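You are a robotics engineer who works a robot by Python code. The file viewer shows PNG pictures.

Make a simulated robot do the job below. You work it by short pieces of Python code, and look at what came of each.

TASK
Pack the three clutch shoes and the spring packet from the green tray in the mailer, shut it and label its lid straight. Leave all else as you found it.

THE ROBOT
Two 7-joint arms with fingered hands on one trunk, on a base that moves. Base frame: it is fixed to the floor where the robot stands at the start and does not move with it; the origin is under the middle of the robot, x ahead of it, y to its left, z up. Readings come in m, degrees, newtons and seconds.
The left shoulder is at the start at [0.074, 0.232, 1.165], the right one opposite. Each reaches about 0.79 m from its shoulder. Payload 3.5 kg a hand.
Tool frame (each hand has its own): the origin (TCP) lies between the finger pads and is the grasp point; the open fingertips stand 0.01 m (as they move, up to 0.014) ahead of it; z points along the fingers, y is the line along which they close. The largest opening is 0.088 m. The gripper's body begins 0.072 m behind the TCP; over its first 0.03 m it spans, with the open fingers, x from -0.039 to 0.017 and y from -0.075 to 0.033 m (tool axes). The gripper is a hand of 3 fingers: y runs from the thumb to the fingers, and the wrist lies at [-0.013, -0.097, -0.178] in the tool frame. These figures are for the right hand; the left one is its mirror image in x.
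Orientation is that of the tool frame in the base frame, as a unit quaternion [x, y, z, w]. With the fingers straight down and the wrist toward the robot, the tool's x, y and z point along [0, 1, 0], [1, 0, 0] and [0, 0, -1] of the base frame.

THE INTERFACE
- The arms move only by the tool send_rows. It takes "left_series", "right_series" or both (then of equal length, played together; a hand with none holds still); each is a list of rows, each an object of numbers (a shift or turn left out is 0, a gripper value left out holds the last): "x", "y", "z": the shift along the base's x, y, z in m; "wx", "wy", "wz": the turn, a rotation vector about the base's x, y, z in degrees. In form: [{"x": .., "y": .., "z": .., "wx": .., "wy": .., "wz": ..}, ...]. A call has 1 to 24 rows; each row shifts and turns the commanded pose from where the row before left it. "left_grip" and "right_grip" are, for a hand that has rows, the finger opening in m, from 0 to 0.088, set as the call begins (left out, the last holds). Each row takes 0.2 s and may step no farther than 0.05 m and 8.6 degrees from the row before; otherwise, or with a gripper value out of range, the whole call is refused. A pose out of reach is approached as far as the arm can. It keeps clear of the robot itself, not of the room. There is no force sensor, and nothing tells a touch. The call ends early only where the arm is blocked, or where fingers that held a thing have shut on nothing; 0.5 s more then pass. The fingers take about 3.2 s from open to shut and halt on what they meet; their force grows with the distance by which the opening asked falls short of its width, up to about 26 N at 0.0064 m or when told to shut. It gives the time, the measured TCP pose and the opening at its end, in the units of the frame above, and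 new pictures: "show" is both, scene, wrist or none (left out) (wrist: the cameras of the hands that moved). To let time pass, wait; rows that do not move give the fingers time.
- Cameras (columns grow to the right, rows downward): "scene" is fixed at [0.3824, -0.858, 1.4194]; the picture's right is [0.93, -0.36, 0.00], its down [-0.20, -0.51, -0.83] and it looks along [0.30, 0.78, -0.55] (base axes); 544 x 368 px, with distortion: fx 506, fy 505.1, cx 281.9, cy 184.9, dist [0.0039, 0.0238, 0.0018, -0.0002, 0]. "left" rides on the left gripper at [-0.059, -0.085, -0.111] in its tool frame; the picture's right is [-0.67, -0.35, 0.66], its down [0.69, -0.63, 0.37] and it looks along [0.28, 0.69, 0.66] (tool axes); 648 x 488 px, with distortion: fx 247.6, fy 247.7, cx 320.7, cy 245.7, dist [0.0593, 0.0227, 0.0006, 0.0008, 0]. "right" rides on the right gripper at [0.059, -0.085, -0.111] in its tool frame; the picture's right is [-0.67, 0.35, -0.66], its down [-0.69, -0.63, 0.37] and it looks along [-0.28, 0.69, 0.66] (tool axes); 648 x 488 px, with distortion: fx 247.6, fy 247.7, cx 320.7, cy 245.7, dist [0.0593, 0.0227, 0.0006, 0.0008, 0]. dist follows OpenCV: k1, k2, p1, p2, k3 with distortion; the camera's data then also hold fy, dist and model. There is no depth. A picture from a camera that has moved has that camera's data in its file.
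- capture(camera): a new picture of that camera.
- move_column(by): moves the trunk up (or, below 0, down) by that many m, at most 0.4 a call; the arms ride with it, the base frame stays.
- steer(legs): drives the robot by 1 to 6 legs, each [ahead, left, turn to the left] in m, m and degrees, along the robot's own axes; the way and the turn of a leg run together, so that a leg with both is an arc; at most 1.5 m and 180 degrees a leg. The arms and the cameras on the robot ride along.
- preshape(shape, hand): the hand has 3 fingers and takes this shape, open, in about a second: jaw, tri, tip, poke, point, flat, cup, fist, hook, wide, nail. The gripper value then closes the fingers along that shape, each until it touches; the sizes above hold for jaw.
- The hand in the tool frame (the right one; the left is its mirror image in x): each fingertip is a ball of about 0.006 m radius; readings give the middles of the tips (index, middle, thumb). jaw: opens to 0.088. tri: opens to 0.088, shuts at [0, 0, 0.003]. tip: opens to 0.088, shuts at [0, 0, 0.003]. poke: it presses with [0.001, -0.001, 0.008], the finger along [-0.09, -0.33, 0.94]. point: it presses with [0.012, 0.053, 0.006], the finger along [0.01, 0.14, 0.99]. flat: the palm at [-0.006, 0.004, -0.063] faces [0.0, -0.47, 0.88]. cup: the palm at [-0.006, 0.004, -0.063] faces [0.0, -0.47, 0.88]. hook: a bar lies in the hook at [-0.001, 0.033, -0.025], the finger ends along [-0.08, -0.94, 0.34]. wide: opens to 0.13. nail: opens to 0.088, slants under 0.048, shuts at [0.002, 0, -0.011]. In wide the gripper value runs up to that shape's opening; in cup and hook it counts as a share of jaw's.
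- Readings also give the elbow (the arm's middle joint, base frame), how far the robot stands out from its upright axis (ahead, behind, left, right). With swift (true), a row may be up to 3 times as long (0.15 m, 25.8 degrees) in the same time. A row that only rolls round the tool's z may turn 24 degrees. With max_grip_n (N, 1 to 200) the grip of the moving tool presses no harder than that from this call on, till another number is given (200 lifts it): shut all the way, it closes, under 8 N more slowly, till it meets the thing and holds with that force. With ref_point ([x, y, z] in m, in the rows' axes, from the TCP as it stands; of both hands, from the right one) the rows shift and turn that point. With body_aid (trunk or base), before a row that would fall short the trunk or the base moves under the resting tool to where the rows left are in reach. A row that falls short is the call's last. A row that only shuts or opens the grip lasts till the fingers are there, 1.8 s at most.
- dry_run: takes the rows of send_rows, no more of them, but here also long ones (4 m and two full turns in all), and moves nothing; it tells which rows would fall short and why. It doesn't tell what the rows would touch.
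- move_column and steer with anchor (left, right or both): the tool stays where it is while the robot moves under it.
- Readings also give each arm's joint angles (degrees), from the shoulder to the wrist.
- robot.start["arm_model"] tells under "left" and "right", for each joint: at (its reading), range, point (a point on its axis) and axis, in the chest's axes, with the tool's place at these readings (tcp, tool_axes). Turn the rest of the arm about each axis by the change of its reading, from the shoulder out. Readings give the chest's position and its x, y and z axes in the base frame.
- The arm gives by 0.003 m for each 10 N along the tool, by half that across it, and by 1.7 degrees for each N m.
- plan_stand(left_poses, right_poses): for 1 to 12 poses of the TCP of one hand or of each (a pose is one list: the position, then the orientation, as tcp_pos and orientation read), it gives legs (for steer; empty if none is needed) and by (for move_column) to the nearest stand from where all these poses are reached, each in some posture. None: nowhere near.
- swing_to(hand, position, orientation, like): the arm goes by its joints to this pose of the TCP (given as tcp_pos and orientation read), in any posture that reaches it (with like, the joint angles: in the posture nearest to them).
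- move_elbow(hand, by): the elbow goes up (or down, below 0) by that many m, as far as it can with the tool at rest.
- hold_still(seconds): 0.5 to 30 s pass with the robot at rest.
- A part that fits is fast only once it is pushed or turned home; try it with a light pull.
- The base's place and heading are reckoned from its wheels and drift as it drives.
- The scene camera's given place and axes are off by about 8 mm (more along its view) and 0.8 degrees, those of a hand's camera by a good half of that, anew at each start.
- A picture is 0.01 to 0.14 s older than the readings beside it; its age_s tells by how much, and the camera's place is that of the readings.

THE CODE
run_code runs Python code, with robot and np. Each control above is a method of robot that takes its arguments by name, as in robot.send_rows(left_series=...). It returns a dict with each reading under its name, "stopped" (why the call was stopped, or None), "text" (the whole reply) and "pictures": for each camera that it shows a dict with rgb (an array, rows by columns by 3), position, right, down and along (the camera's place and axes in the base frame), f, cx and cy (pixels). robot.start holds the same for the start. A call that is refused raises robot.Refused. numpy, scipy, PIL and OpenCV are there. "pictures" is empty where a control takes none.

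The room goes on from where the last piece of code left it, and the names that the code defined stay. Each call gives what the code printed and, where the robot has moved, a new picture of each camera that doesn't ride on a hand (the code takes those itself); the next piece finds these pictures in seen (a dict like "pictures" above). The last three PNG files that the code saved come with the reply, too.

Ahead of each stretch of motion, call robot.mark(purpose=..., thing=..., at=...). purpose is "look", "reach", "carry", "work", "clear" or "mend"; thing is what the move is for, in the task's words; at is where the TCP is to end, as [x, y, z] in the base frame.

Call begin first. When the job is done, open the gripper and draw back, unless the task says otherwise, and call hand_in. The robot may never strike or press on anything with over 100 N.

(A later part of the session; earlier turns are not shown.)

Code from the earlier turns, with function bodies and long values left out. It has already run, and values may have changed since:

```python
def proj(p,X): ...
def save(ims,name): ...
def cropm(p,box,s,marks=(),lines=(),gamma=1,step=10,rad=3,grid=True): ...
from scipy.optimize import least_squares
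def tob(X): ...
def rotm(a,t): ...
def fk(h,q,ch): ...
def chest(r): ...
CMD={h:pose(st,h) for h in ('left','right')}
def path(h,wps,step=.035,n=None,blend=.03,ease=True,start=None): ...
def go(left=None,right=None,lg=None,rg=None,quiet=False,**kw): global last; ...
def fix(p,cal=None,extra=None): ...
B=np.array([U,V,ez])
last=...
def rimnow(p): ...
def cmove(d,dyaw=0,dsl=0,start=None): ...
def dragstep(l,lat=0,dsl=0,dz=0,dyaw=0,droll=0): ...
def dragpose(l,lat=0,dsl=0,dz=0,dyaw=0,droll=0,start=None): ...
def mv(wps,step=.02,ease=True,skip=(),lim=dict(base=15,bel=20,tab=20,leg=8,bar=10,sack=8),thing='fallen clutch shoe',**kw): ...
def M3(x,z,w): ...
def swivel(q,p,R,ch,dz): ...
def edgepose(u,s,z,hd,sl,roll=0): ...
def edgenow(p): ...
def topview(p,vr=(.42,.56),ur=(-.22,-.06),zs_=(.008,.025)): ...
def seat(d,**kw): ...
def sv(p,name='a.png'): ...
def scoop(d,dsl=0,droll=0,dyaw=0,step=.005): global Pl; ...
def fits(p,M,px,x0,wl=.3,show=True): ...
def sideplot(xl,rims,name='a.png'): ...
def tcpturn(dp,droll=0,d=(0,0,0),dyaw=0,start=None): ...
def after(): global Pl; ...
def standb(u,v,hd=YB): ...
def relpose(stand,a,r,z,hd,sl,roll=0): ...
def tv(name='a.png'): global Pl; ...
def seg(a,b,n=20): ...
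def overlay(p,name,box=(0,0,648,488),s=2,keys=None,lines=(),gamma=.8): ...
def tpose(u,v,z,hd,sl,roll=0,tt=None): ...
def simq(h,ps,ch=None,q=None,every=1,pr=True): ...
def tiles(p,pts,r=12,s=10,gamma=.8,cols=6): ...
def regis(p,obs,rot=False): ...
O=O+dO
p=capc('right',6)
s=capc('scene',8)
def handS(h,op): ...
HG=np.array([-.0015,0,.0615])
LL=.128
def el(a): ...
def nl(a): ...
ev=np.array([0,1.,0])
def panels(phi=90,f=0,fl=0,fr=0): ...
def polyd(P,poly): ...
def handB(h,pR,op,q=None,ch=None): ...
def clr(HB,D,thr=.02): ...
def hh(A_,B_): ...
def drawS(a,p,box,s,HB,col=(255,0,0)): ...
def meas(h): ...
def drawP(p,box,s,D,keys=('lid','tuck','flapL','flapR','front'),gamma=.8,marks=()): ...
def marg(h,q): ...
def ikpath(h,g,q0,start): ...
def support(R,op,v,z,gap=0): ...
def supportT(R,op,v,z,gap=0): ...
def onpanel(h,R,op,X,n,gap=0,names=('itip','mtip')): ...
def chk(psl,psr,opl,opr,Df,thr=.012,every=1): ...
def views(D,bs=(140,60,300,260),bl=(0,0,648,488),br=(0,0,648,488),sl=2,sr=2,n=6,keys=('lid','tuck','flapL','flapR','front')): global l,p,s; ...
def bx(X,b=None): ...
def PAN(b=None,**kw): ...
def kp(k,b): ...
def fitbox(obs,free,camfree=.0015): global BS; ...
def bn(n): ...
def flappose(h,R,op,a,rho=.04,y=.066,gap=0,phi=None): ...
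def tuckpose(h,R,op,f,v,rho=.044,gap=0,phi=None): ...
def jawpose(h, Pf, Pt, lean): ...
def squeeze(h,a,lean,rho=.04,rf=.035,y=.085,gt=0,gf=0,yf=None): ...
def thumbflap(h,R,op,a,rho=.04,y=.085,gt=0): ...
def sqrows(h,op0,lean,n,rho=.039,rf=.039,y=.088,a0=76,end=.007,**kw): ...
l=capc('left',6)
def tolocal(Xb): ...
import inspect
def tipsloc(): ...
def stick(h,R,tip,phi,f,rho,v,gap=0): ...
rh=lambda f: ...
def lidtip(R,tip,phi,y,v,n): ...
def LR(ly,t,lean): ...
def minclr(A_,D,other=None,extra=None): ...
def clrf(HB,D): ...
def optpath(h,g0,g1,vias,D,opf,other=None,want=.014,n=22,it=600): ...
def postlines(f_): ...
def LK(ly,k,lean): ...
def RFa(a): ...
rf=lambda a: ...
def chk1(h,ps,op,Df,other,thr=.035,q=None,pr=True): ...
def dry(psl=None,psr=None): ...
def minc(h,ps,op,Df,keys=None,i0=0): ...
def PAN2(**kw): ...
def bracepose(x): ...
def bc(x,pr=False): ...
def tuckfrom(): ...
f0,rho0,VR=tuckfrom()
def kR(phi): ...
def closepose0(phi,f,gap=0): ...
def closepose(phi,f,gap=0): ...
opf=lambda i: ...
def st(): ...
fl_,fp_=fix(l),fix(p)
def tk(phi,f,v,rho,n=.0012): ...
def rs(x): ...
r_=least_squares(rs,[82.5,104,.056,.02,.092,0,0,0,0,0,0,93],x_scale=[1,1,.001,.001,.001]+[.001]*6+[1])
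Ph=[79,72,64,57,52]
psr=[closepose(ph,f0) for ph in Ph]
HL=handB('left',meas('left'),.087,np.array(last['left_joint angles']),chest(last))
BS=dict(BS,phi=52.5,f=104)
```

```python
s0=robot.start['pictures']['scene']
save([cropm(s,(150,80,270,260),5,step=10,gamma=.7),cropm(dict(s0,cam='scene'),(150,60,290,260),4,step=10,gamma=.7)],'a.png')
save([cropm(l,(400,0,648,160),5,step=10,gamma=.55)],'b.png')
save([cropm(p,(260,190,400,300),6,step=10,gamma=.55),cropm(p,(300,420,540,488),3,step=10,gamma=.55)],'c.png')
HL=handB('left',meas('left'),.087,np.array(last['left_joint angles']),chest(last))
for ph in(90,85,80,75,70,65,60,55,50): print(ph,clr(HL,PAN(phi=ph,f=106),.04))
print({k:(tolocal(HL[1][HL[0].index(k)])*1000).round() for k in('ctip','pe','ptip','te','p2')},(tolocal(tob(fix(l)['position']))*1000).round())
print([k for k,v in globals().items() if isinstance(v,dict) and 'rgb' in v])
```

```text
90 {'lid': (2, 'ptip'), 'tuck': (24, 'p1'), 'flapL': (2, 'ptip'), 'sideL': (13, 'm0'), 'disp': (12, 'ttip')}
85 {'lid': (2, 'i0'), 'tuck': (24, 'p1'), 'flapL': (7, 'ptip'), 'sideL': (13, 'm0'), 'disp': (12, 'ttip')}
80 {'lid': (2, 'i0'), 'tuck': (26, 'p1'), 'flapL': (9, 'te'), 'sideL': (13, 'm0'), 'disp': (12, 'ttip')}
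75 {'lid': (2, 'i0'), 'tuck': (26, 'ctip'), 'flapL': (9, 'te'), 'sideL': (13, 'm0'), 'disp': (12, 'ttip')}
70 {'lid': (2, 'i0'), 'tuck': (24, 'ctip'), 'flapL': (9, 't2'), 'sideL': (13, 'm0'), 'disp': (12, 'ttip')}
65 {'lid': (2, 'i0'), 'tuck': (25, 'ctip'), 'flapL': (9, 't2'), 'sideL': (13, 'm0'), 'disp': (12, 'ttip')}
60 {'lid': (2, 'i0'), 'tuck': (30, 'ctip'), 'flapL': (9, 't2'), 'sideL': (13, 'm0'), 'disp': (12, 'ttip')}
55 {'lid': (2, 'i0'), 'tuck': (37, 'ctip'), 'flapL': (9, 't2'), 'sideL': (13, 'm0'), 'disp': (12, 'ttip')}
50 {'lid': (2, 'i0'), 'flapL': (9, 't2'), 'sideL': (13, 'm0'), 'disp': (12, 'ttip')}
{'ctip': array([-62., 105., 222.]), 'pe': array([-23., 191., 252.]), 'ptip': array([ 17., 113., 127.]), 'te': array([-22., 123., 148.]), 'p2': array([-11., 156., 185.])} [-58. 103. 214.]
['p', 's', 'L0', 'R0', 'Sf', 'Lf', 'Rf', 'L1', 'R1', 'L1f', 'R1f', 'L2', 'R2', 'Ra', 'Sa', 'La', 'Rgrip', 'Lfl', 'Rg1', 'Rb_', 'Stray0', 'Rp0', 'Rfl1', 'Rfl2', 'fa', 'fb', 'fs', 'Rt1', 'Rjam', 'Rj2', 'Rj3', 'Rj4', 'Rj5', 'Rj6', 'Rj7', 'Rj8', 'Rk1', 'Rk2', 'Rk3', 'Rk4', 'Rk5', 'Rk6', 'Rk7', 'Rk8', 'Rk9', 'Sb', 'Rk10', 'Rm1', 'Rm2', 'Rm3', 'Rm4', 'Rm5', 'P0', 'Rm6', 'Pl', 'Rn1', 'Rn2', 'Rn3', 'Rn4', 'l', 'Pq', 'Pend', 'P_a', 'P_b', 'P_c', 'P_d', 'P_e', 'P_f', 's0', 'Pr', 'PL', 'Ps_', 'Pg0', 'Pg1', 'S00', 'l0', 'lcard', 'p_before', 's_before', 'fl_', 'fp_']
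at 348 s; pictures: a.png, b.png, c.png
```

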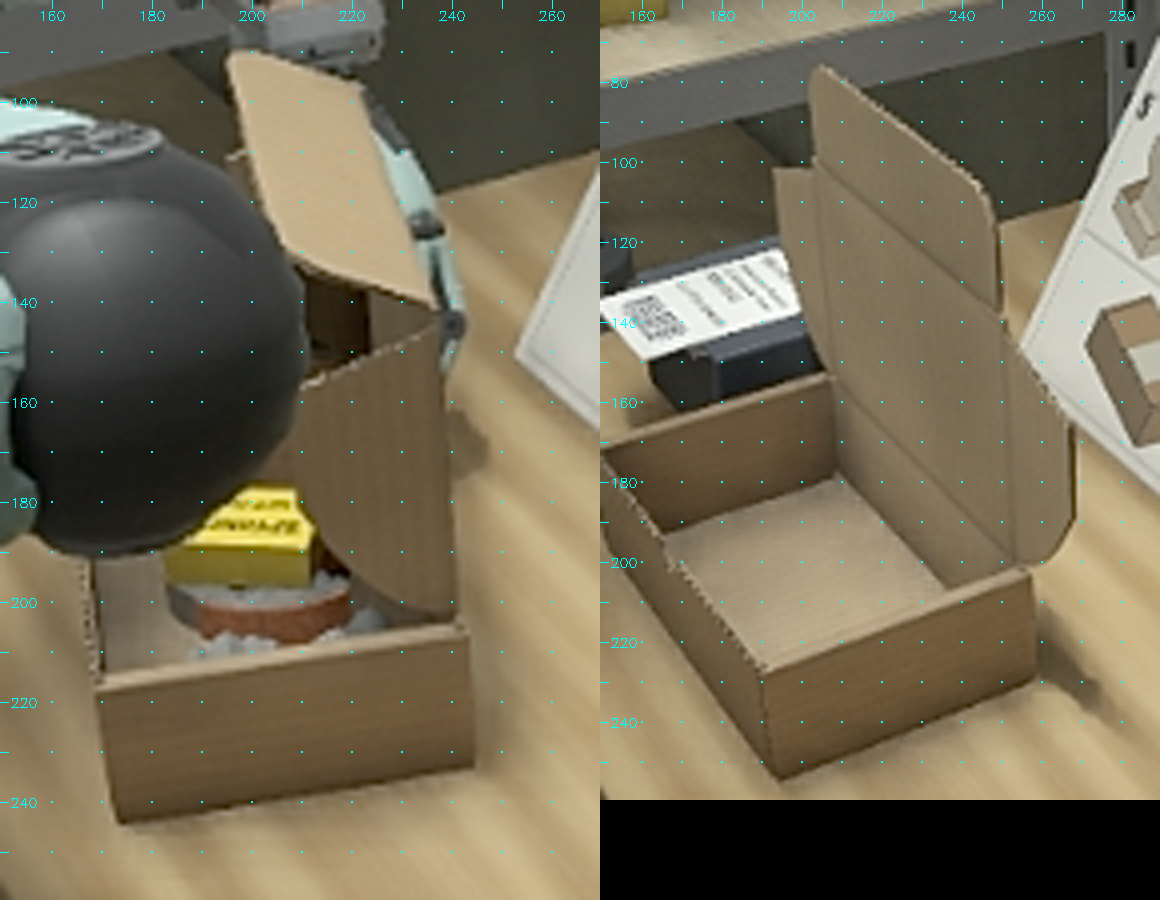

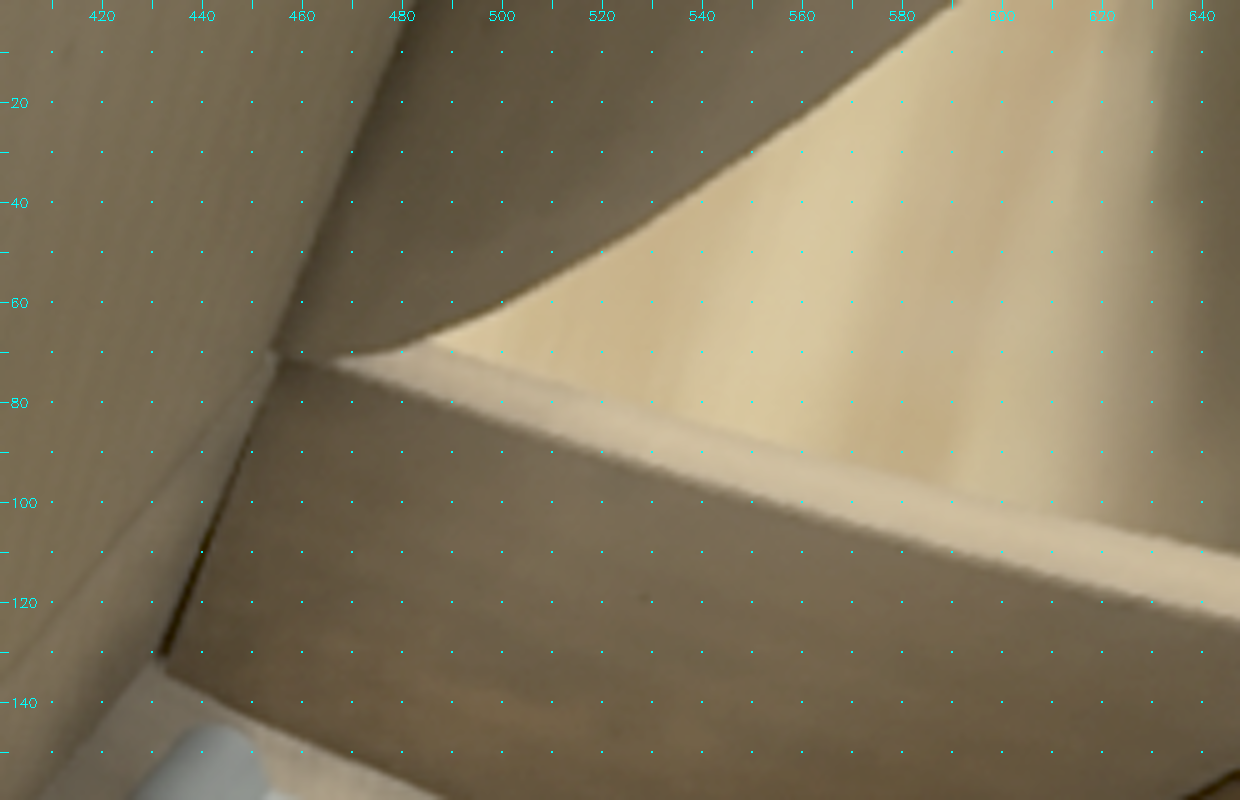

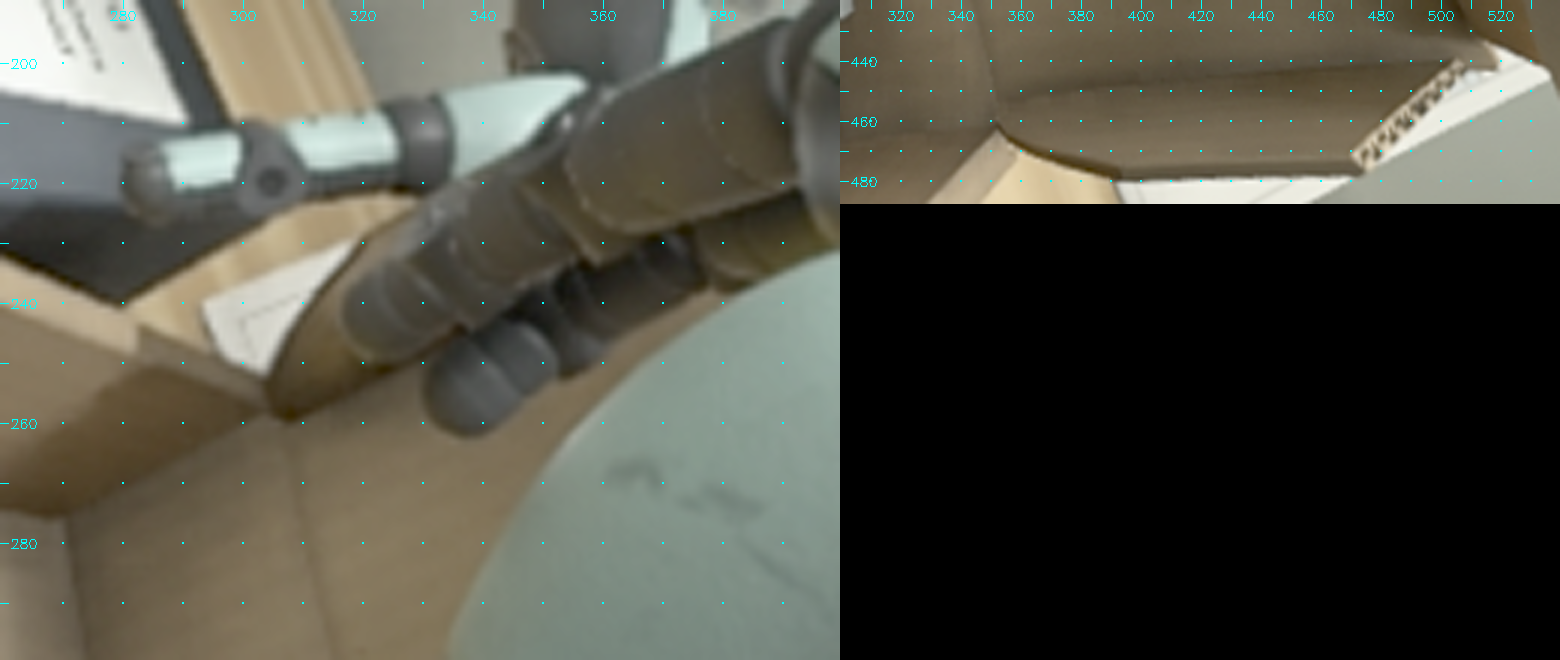

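```python
BS=dict(BS,phi=89,f=55)
fitbox([(l,{('flapL',5):(365,290),('flapL',4):(359,311),('lid',2):(76,66),'FLt':(486,470),'BRf':(431.5,133.5)}),
 (p,{'FLt':(215.5,215),('flapR',5):(472,474),('lid',3):(518,441),'BLf':(271,275.5)}),
 (s,{'FRt':(168.3,217.8),'FRb':(173,244.3),'BRb':(244.7,233),'BRt':(244,206),('lid',3):(237,141.7),('tuck',5):(208.5,131),('tuck',3):(197,90.3),('tuck',1):(222,97.5)})],['du','dv','yaw','phi','f','fl','fr'])
b0=dict(BS);BS=dict(BS,du=0,dv=0,yaw=0,phi=90,f=0,fl=0,fr=0)
fitbox([(dict(s0,cam='scene'),{'FRt':(190.5,227.5),'FRb':(194.5,254),'BRb':(258.3,229),'BRt':(257.5,202),('lid',3):(250.5,139),('lid',2):(202.5,99),('flapR',5):(268,166.5),('flapL',5):(193,102)})],['du','dv','yaw','phi'])
BS=b0
OPS=.054
def RK(k,lean=-25,ly=0): return rotm(bn(ev)@B,np.radians(k))@LR(ly,0,lean)
nmR,PR_,rR=handS('right',OPS);tT,tI,tM=[PR_[nmR.index(k)] for k in('ttip','itip','mtip')]
def straddle(phi,f,rho,v,k=None,gf=0,gt=0,lean=-25,ly=0):
    def mk(k):
        g=stick('right',RK(k,lean,ly),tT,phi,f,rho,v,gt);X=[tolocal(tob(g[0]+g[1]@t))-HG for t in(tI,tM)];return g,min(x@nl(phi) for x in X)-.0075,np.mean([x@el(phi) for x in X])
    if k is None:
        from scipy.optimize import brentq
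        k=brentq(lambda k:mk(k)[1]-gf,phi-90+5,phi-90+75)
    return mk(k)+(k,)
ch=chest(last);qr=np.array(last['right_joint angles'])
for lean,ly in((-25,0),(-35,0),(-25,15)):
  q=qr;st_=CMD['right'];print(lean,ly)
  for ph,f,k in((89,55,35),(70,60,None),(50,70,None),(38,85,None),(31,107,None),(22,104,None)):
    g,gf,yf,k=straddle(ph,f,.042,.035,k,lean=lean,ly=ly);q,e=ikpath('right',g,q,st_);st_=g;A_=handB('right',g,OPS,q,ch);Ps=fk('right',q,ch)[2]
    print(ph,f,'k',round(k),'gf',round(gf,3),'yf',round(yf,3),q.round(),round(e,3),round(np.linalg.norm(Ps[5]-Ps[1]),3),clr(A_,PAN2(phi=ph,f=f),.02),hh(A_,HL))
```

```text
{'du': 0.0072, 'dv': 0.0011, 'yaw': -18.1172, 'phi': 90.4496, 'f': 68.3837, 'fl': 92.6876, 'fr': 92.1885} [ 0.8  1.1 -1.1 -1.4  0.2 -0.5  0.1 -0.1  0.1] [-0.6  0.2  1.1 -0.3 -0.   0.3 -0.6  0.3  1.2 -3.1  0.3  0.4 -0.4 -0.5
  0.4  1.3 -0.6 -1.1  0.4  0.1  0.1 -0.6  0.1 -0.2  1.5  0.2  1.  -0.2
  0.1 -0.6 -0.7  0.7  1.   0.7 -3.6 -2.8  1.1  2.3 -0.6  0.   0.1 -0.2
  0.1]
{'du': -0.0, 'dv': 0.0023, 'yaw': 0.1748, 'phi': 90.5766, 'f': 0, 'fl': 0, 'fr': 0} [-0.  -0.   0.1] [ 0.5  0.2  0.1  0.1 -0.  -0.4 -0.2  1.   0.5  0.7  0.3  0.7 -1.  -1.4
 -0.1 -0.7 -0.  -0.   0.1]
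-25 0
89 55 k 35 gf 0.013 yf 0.118 [ 94.  28. -63.  60. 115. -93. 111.] 0.0 0.537 {'lid': (13, 'mtip'), 'tuck': (0, 'ttip')} (49, 'ttip', 'ctip')
70 60 k 29 gf 0.0 yf 0.105 [ 92.  33. -66.  81. 104. -89. 125.] 0.0 0.483 {'lid': (0, 'mtip'), 'tuck': (0, 'ttip')} (52, 't0', 'ctip')
50 70 k 4 gf -0.0 yf 0.102 [ 88.  31. -73. 103.  74. -96. 149.] 0.0 0.41 {'lid': (0, 'mtip'), 'tuck': (0, 'ttip')} (57, 'i2', 'ctip')
38 85 k -13 gf 0.0 yf 0.097 [  66.   20.  -62.  108.   46. -116.  144.] 0.0 0.392 {'lid': (0, 'mtip'), 'tuck': (0, 'ttip')} (66, 'itip', 't2')
31 107 k -22 gf 0.0 yf 0.082 [  46.    8.  -50.  105.   13. -105.  117.] 0.0 0.401 {'lid': (0, 'mtip'), 'tuck': (0, 'ttip')} (64, 'itip', 't1')
22 104 k -31 gf -0.0 yf 0.084 [ 35.   2. -49. 104. -12. -92. 106.] 0.0 0.408 {'lid': (0, 'mtip'), 'tuck': (0, 'ttip'), 'front': (2, 'ttip')} (64, 'itip', 't0')
-35 0
89 55 k 35 gf 0.012 yf 0.118 [ 89.  33. -60.  70. 108. -83. 117.] 0.0 0.513 {'lid': (12, 'mtip'), 'tuck': (0, 'ttip')} (49, 'ttip', 'ctip')
70 60 k 28 gf 0.0 yf 0.105 [ 86.  36. -64.  89.  94. -81. 132.] 0.0 0.458 {'lid': (0, 'mtip'), 'tuck': (0, 'ttip')} (53, 'ttip', 'ctip')
50 70 k 3 gf -0.0 yf 0.103 [ 76.  31. -63. 108.  61. -96. 148.] 0.0 0.39 {'lid': (0, 'mtip'), 'tuck': (0, 'ttip')} (64, 'i2', 'ctip')
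38 85 k -14 gf 0.0 yf 0.097 [  50.   15.  -51.  111.   25. -102.  128.] 0.0 0.378 {'lid': (0, 'mtip'), 'tuck': (0, 'ttip')} (66, 'itip', 't2')
31 107 k -23 gf 0.0 yf 0.082 [ 37.   7. -46. 108.   1. -87. 109.] 0.0 0.39 {'lid': (0, 'mtip'), 'tuck': (0, 'ttip')} (64, 'itip', 't1')
22 104 k -32 gf 0.0 yf 0.085 [ 29.   4. -47. 106. -18. -75. 104.] 0.0 0.399 {'lid': (0, 'mtip'), 'tuck': (0, 'ttip'), 'front': (2, 'ttip')} (64, 'itip', 't0')
-25 15
89 55 k 35 gf 0.013 yf 0.119 [ 91.  27. -59.  56. 118. -86.  91.] 0.0 0.545 {'lid': (13, 'mtip'), 'tuck': (0, 'ttip')} (49, 'ttip', 'ctip')
70 60 k 28 gf -0.0 yf 0.106 [ 85.  31. -58.  79. 103. -84. 105.] 0.0 0.491 {'lid': (0, 'mtip'), 'tuck': (0, 'ttip')} (48, 'itip', 'te')
50 70 k 4 gf 0.0 yf 0.104 [ 81.  32. -65. 102.  70. -86. 125.] 0.0 0.415 {'lid': (0, 'mtip'), 'tuck': (0, 'ttip')} (40, 'i2', 'ctip')
38 85 k -14 gf 0.0 yf 0.098 [  66.   23.  -60.  108.   44. -100.  123.] 0.0 0.391 {'lid': (0, 'mtip'), 'tuck': (0, 'ttip')} (51, 'itip', 't1')
31 107 k -22 gf -0.0 yf 0.083 [ 51.  15. -52. 107.  23. -96. 107.] 0.0 0.397 {'lid': (0, 'mtip'), 'tuck': (0, 'ttip')} (48, 'itip', 't1')
22 104 k -32 gf 0.0 yf 0.086 [ 41.   9. -51. 106.   2. -88.  96.] 0.0 0.4 {'lid': (0, 'mtip'), 'tuck': (0, 'ttip'), 'front': (2, 'ttip')} (47, 'itip', 'ttip')
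at 348 s; pictures: none, as the robot has not moved
```

```python
bs_=(185,80,250,150)
save([drawP(s,bs_,7,PAN(f=f_),keys=('tuck',)) for f_ in(56,62,68)],'a.png')
save([drawP(l,(40,0,240,120),3,PAN(f=f_),keys=('tuck','lid','flapL'),gamma=.5) for f_ in(56,68)],'b.png')
```

```text
at 348 s; pictures: a.png, b.png
```

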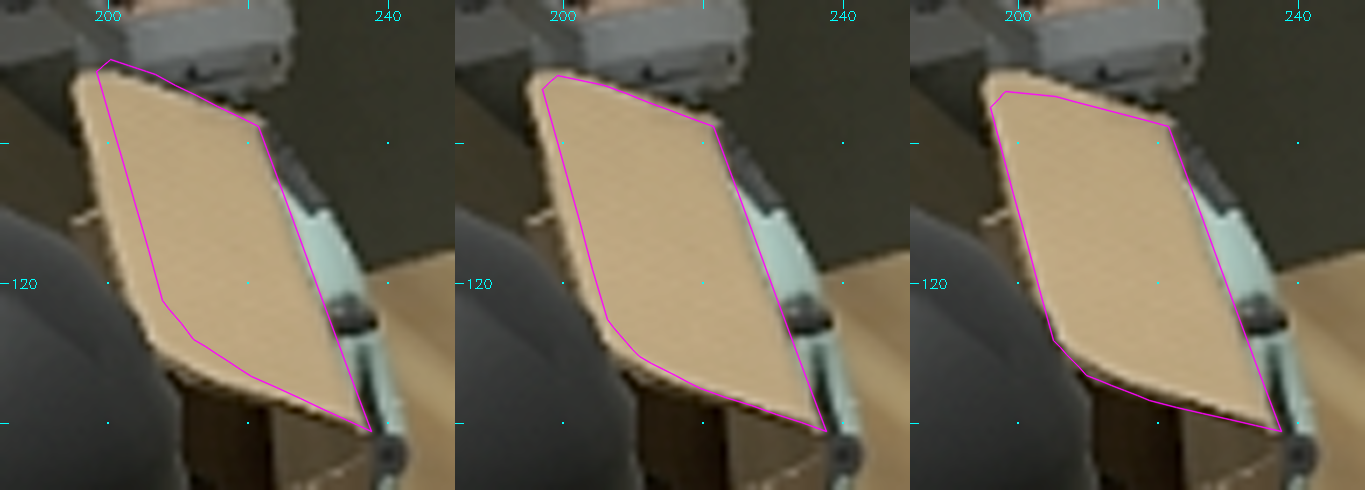

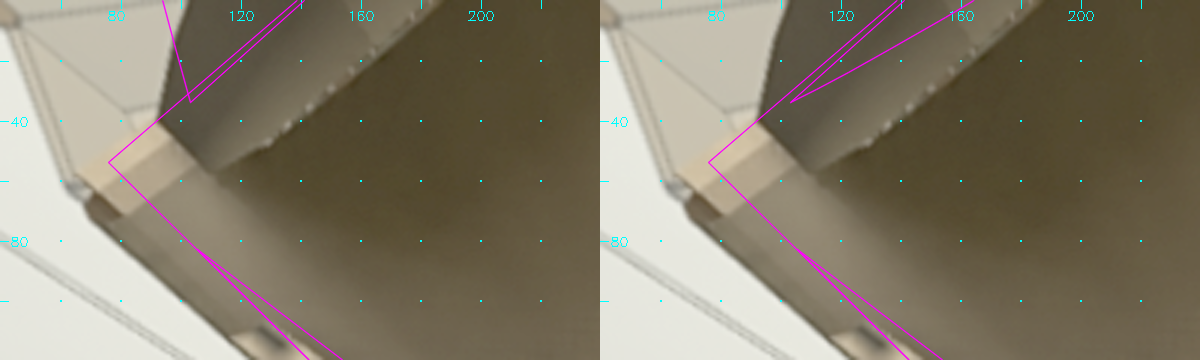

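```python
BS['f']=63;TKL=.0565
exec(inspect.getsource(panels)) if False else None
VS=.04;LY=10;KW=dict(lean=-25,ly=LY)
gS,gf,yf,k=straddle(90.4,63,.041,VS,30,gt=.001,**KW);print(gf,yf)
gS1=straddle(90.4,63,.043,VS,28,gt=.014,**KW)[0]
wps=optpath('right',CMD['right'],gS1,[(-.12,.04,.2,.3),(-.07,.04,.26,.7)],PAN(),lambda t:max(OPS,.0665-.08*t),HL,want=.014)
psr=path('right',wps+[gS],n=14,blend=.025)
chk1('right',psr,lambda i:max(OPS,.0665-.0055*(i+1)),PAN2(),HL,thr=.03);dry(None,psr)
```

```text
0.01518383194320553 0.12044009058922733
0.541 0.477 [[-0.099  0.053  0.216  0.362]
 [-0.052  0.054  0.263  0.606]]
0 [-109   57  146] d 360 {} hh 56 
1 [-106   56  164] d 365 {} hh 48 
2 [-104   55  181] d 370 {'tuck': (26, 'm2')} hh 43 
3 [-102   54  199] d 377 {'tuck': (23, 'm1')} hh 40 
4 [-96  53 217] d 389 {'tuck': (20, 'm1')} hh 39 
5 [-83  53 232] d 407 {'tuck': (15, 'mtip')} hh 36 
6 [-67  54 248] d 429 {'tuck': (18, 'mtip')} hh 35 
7 [-52  53 257] d 449 {'tuck': (26, 'mtip')} hh 36 
8 [-37  52 253] d 467 {'tuck': (26, 'mtip')} hh 40 
9 [-22  50 243] d 484 {'tuck': (22, 'mtip')} hh 45 
10 [ -7  48 234] d 500 {'lid': (20, 'mtip'), 'tuck': (17, 'mtip')} hh 50 
11 [  8  46 224] d 518 {'lid': (14, 'mtip'), 'tuck': (14, 'ttip')} hh 47 
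12 [ 19  44 212] d 532 {'lid': (18, 'mtip'), 'tuck': (10, 'ttip')} hh 46 
13 [ 17  45 201] d 534 {'lid': (15, 'mtip'), 'tuck': (1, 'ttip')} hh 45 
[ 93.  29. -64.  61. 112. -83.  98.] elbow [-0.208 -0.257  0.346]
every row is in reach
max step 0.022 5.9
at 348 s; pictures: scene
```

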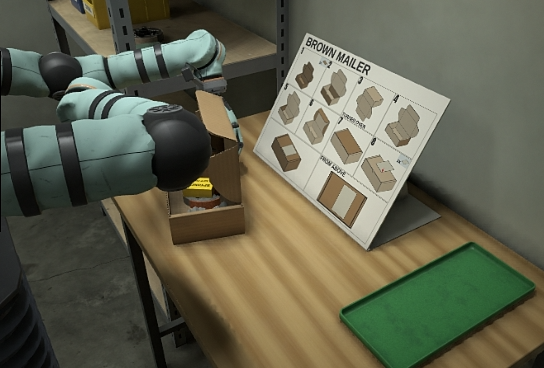

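```python
robot.mark(purpose='mend',thing="mailer's lid",at=gS[0].round(4).tolist())
go(None,psr,rg=OPS)
S1=[(86,65.5,29),(78,69.5,26),(72,72.5,23)]
o=[straddle(ph,f,.041,VS,k,gt=-.0005,**KW) for ph,f,k in S1];print([(round(x[1],4),round(x[2],3)) for x in o]);psr=[x[0] for x in o]
chk1('right',psr,OPS,lambda i:PAN2(phi=S1[i][0],f=S1[i][1]),HL,thr=.02)
robot.mark(purpose='work',thing="mailer's lid",at=psr[-1][0].round(4).tolist())
go(None,psr)
BS=dict(BS,phi=72,f=72.5)
views(PAN());st()
```

```text
t 350.7 stopped None
right [0.5878 0.0173 1.0061] box [ 17.2  44.2 201.8] err mm [-0.1 -0.8  0.7] deg [0.1 0.1 0. ] open 0.0525 q [95.5, 30.3, -67.9, 63.3, 114.5, -80.4, 98.6] elbow [0.4284, -0.3307, 1.1647]
[(np.float64(0.0112), np.float64(0.114)), (np.float64(0.0059), np.float64(0.107)), (np.float64(0.0025), np.float64(0.103))]
0 [  5  49 196] d 521 {'lid': (11, 'mtip'), 'tuck': (0, 'ttip')} hh 42 
1 [-14  55 187] d 498 {'lid': (6, 'mtip'), 'tuck': (-1, 'ttip')} hh 43 
2 [-28  60 179] d 480 {'lid': (2, 'mtip'), 'tuck': (-1, 'ttip')} hh 47 
[ 94.  34. -72.  82. 100. -75. 113.] elbow [-0.21  -0.285  0.352]
t 351.8 stopped None
right [0.5414 0.024  0.9841] box [-26.9  60.  179.8] err mm [0.7 0.4 1. ] deg [0.3 0.2 0.3] open 0.0542 q [94.5, 34.8, -72.6, 83.2, 100.4, -74.2, 113.2] elbow [0.4285, -0.3526, 1.1604]
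left i [0.008  0.0706 0.0539] lid y,n -0.0102 0.0067 tuck rho,n -0.0479 -0.1298
left m [0.0116 0.0835 0.0471] lid y,n -0.0177 0.008 tuck rho,n -0.0514 -0.1366
left t [-0.0729  0.1136  0.0919] lid y,n 0.051 -0.0586 tuck rho,n 0.0327 -0.0911
right i [-0.0221  0.0565  0.1675] lid y,n 0.1072 0.0132 tuck rho,n -0.0188 -0.0159
right m [-0.0211  0.045   0.1594] lid y,n 0.0991 0.0116 tuck rho,n -0.0198 -0.024
right t [-0.0829  0.0408  0.1907] lid y,n 0.1481 -0.0374 tuck rho,n 0.0417 0.0079
[[0.0048, 0.0327, 0.0023], [-0.0091, 0.0347, 0.0036], [0.0003, -0.0341, 0.003]] [[-0.0046, 0.0491, 0.002], [0.0103, 0.0497, 0.0024], [-0.0002, -0.05, 0.0007]] [array([0.6, 0.5, 1. ]), array([ 2. , -0.4,  0.4])]
at 352 s; pictures: scene, a.png, b.png, c.png
```

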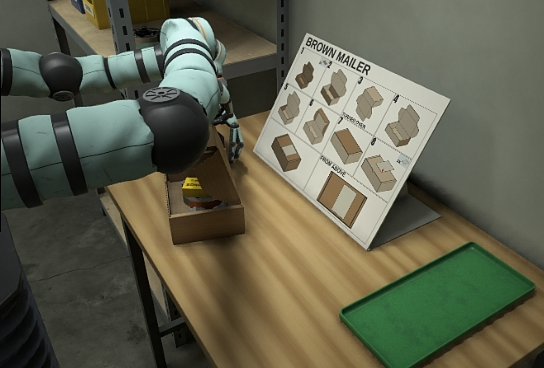

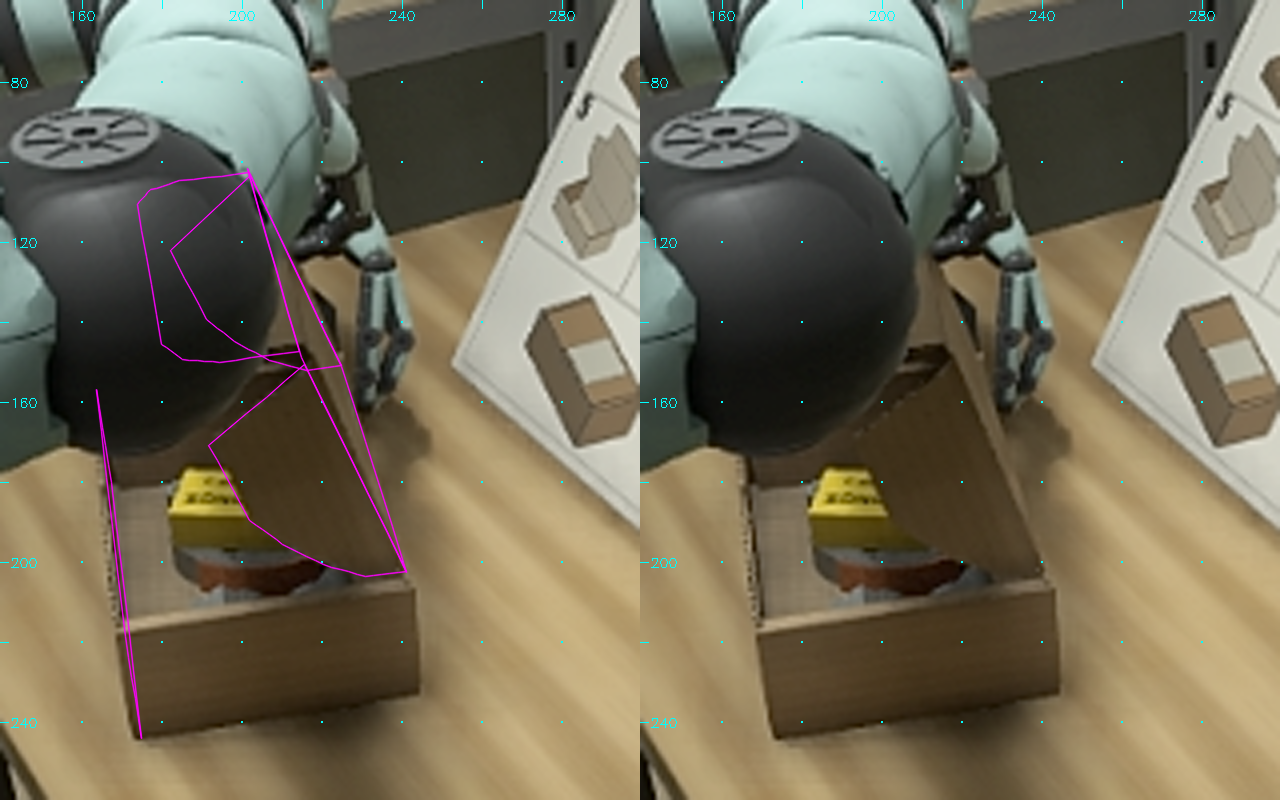

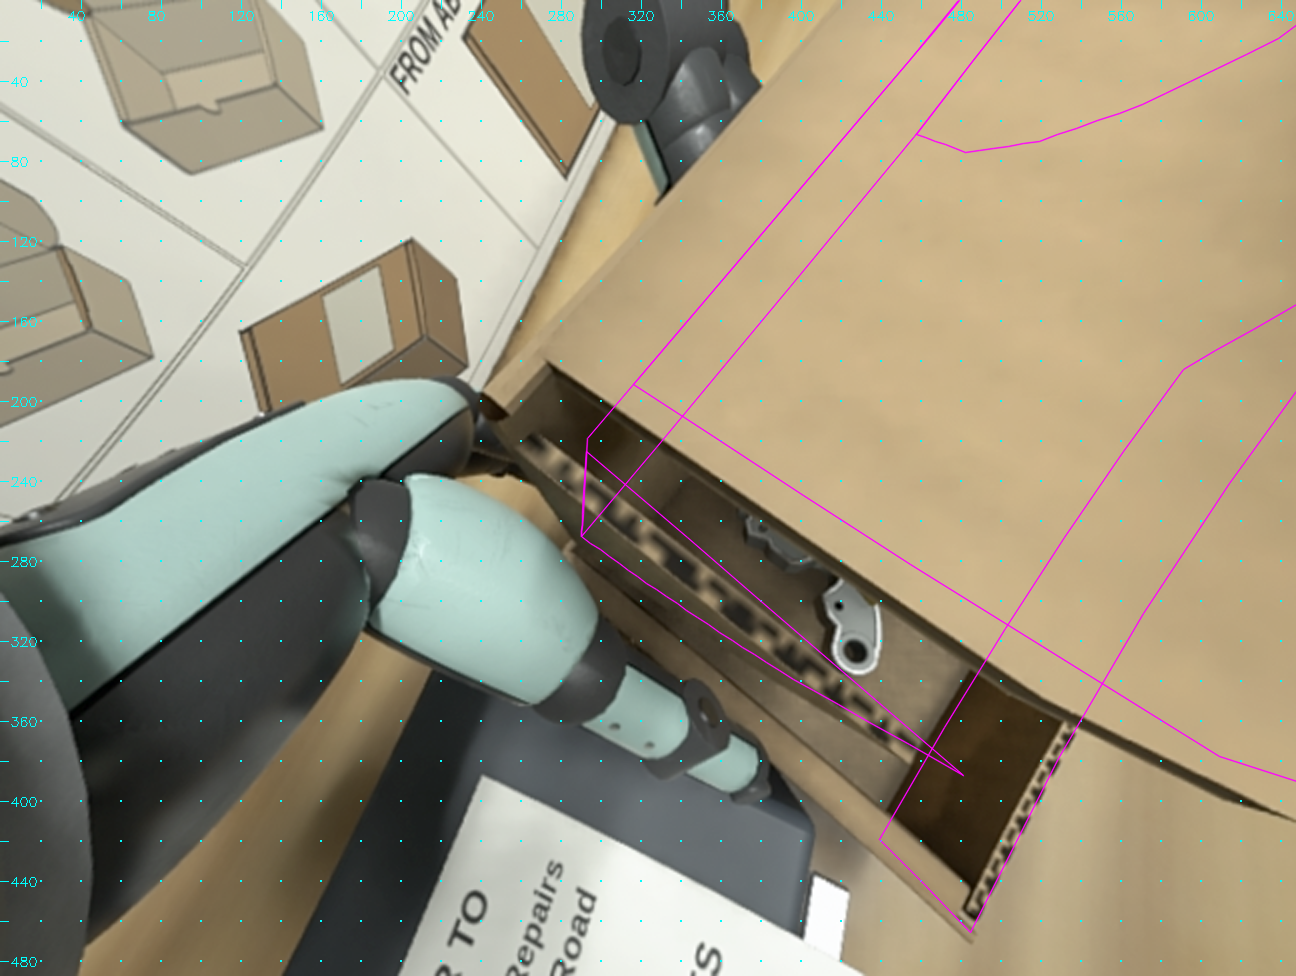

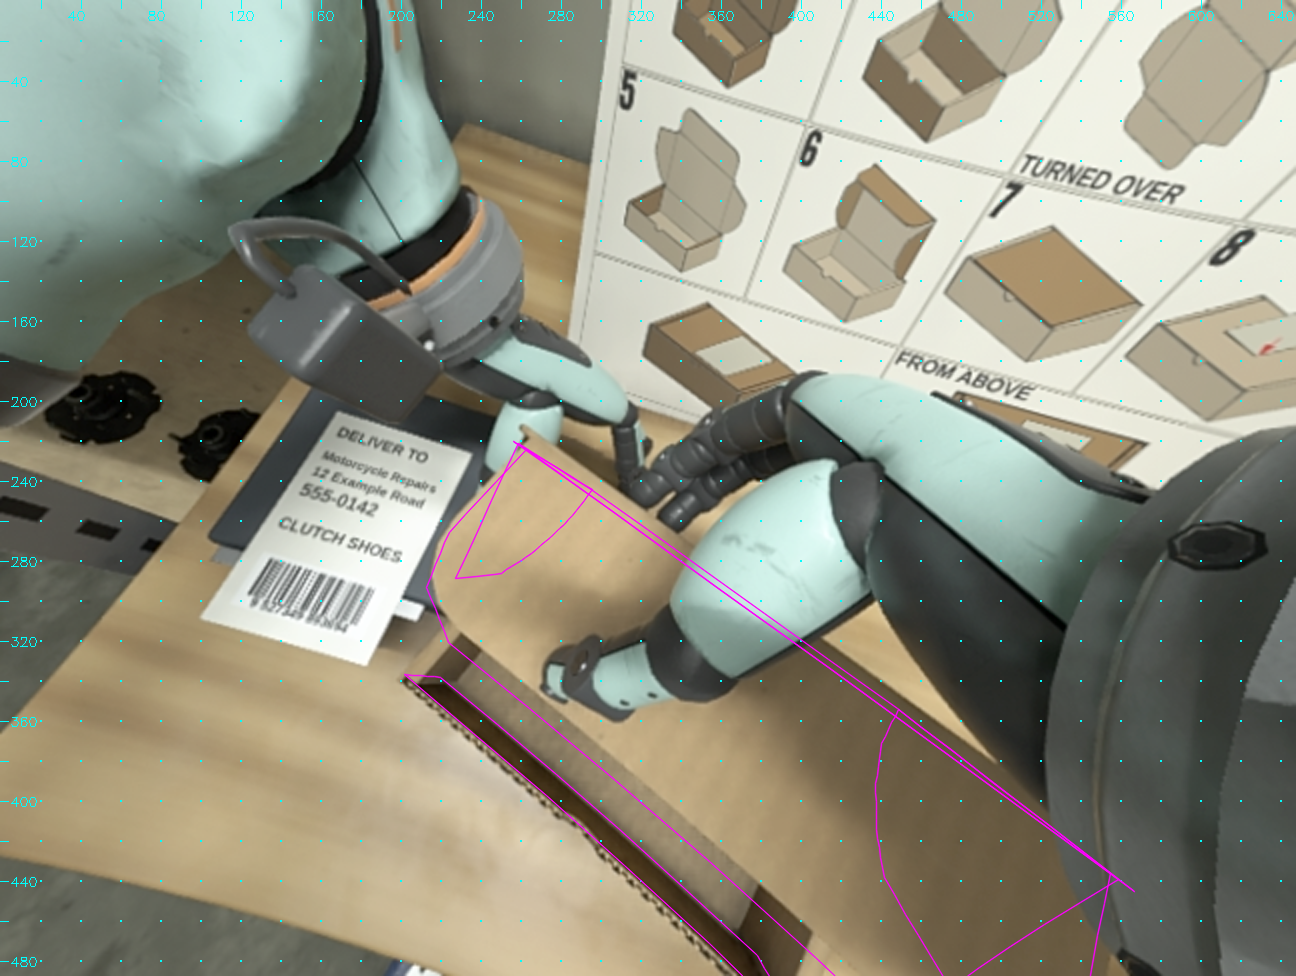

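```python
l75=l;p75=p
S2=[(72,81,.045),(67,88,.043),(63,91,.042)]
o=[straddle(ph,f,r_,VS,None,gf=-.0015,gt=-.002,**KW) for ph,f,r_ in S2];print([(round(x[3],1),round(x[2],3)) for x in o]);psr=[x[0] for x in o]
chk1('right',psr,OPS,lambda i:PAN2(phi=S2[i][0],f=S2[i][1]),HL,thr=.02);dry(None,psr)
robot.mark(purpose='work',thing="mailer's lid",at=psr[-1][0].round(4).tolist())
go(None,psr)
BS=dict(BS,phi=63,f=91)
views(PAN());st()
```

```text
[(19.7, np.float64(0.099)), (15.8, np.float64(0.093)), (12.6, np.float64(0.09))]
0 [-31  61 172] d 471 {'lid': (-2, 'mtip'), 'tuck': (-2, 'ttip')} hh 46 
1 [-37  63 162] d 458 {'lid': (-1, 'mtip'), 'tuck': (-2, 'ttip')} hh 46 
2 [-43  65 155] d 448 {'lid': (-1, 'mtip'), 'tuck': (-2, 'ttip')} hh 46 
[ 93.  35. -76.  92.  83. -73. 124.] elbow [-0.211 -0.289  0.346]
every row is in reach
max step 0.012 4.0
t 352.9 stopped None
right [0.5231 0.026  0.9618] box [-44.5  65.6 157.5] err mm [-2.1  0.6  2.2] deg [-0.1 -0.1  0.2] open 0.0551 q [94.0, 35.2, -77.0, 93.3, 83.5, -73.1, 125.0] elbow [0.4296, -0.3546, 1.1568]
left i [0.0076 0.0708 0.0541] lid y,n -0.0107 0.0047 tuck rho,n -0.0023 -0.1388
left m [0.0111 0.0836 0.0473] lid y,n -0.0184 0.0048 tuck rho,n -0.0023 -0.1464
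left t [-0.0734  0.1138  0.0921] lid y,n 0.0599 -0.0501 tuck rho,n 0.0513 -0.0672
right i [-0.0387  0.0563  0.1507] lid y,n 0.0963 0.0074 tuck rho,n -0.0068 -0.0318
right m [-0.0362  0.0447  0.1429] lid y,n 0.0883 0.0061 tuck rho,n -0.0054 -0.0398
right t [-0.1037  0.0393  0.1628] lid y,n 0.1367 -0.0451 tuck rho,n 0.0449 0.0095
[[0.0048, 0.0327, 0.0023], [-0.0091, 0.0347, 0.0036], [-0.0007, -0.0354, 0.0022]] [[-0.0046, 0.0491, 0.002], [0.0103, 0.0497, 0.0024], [-0.0002, -0.05, 0.0007]] [array([-2.1,  0.4,  2.2]), array([ 1.6, -0.2,  0.6])]
at 353 s; pictures: scene, a.png, b.png, c.png
```

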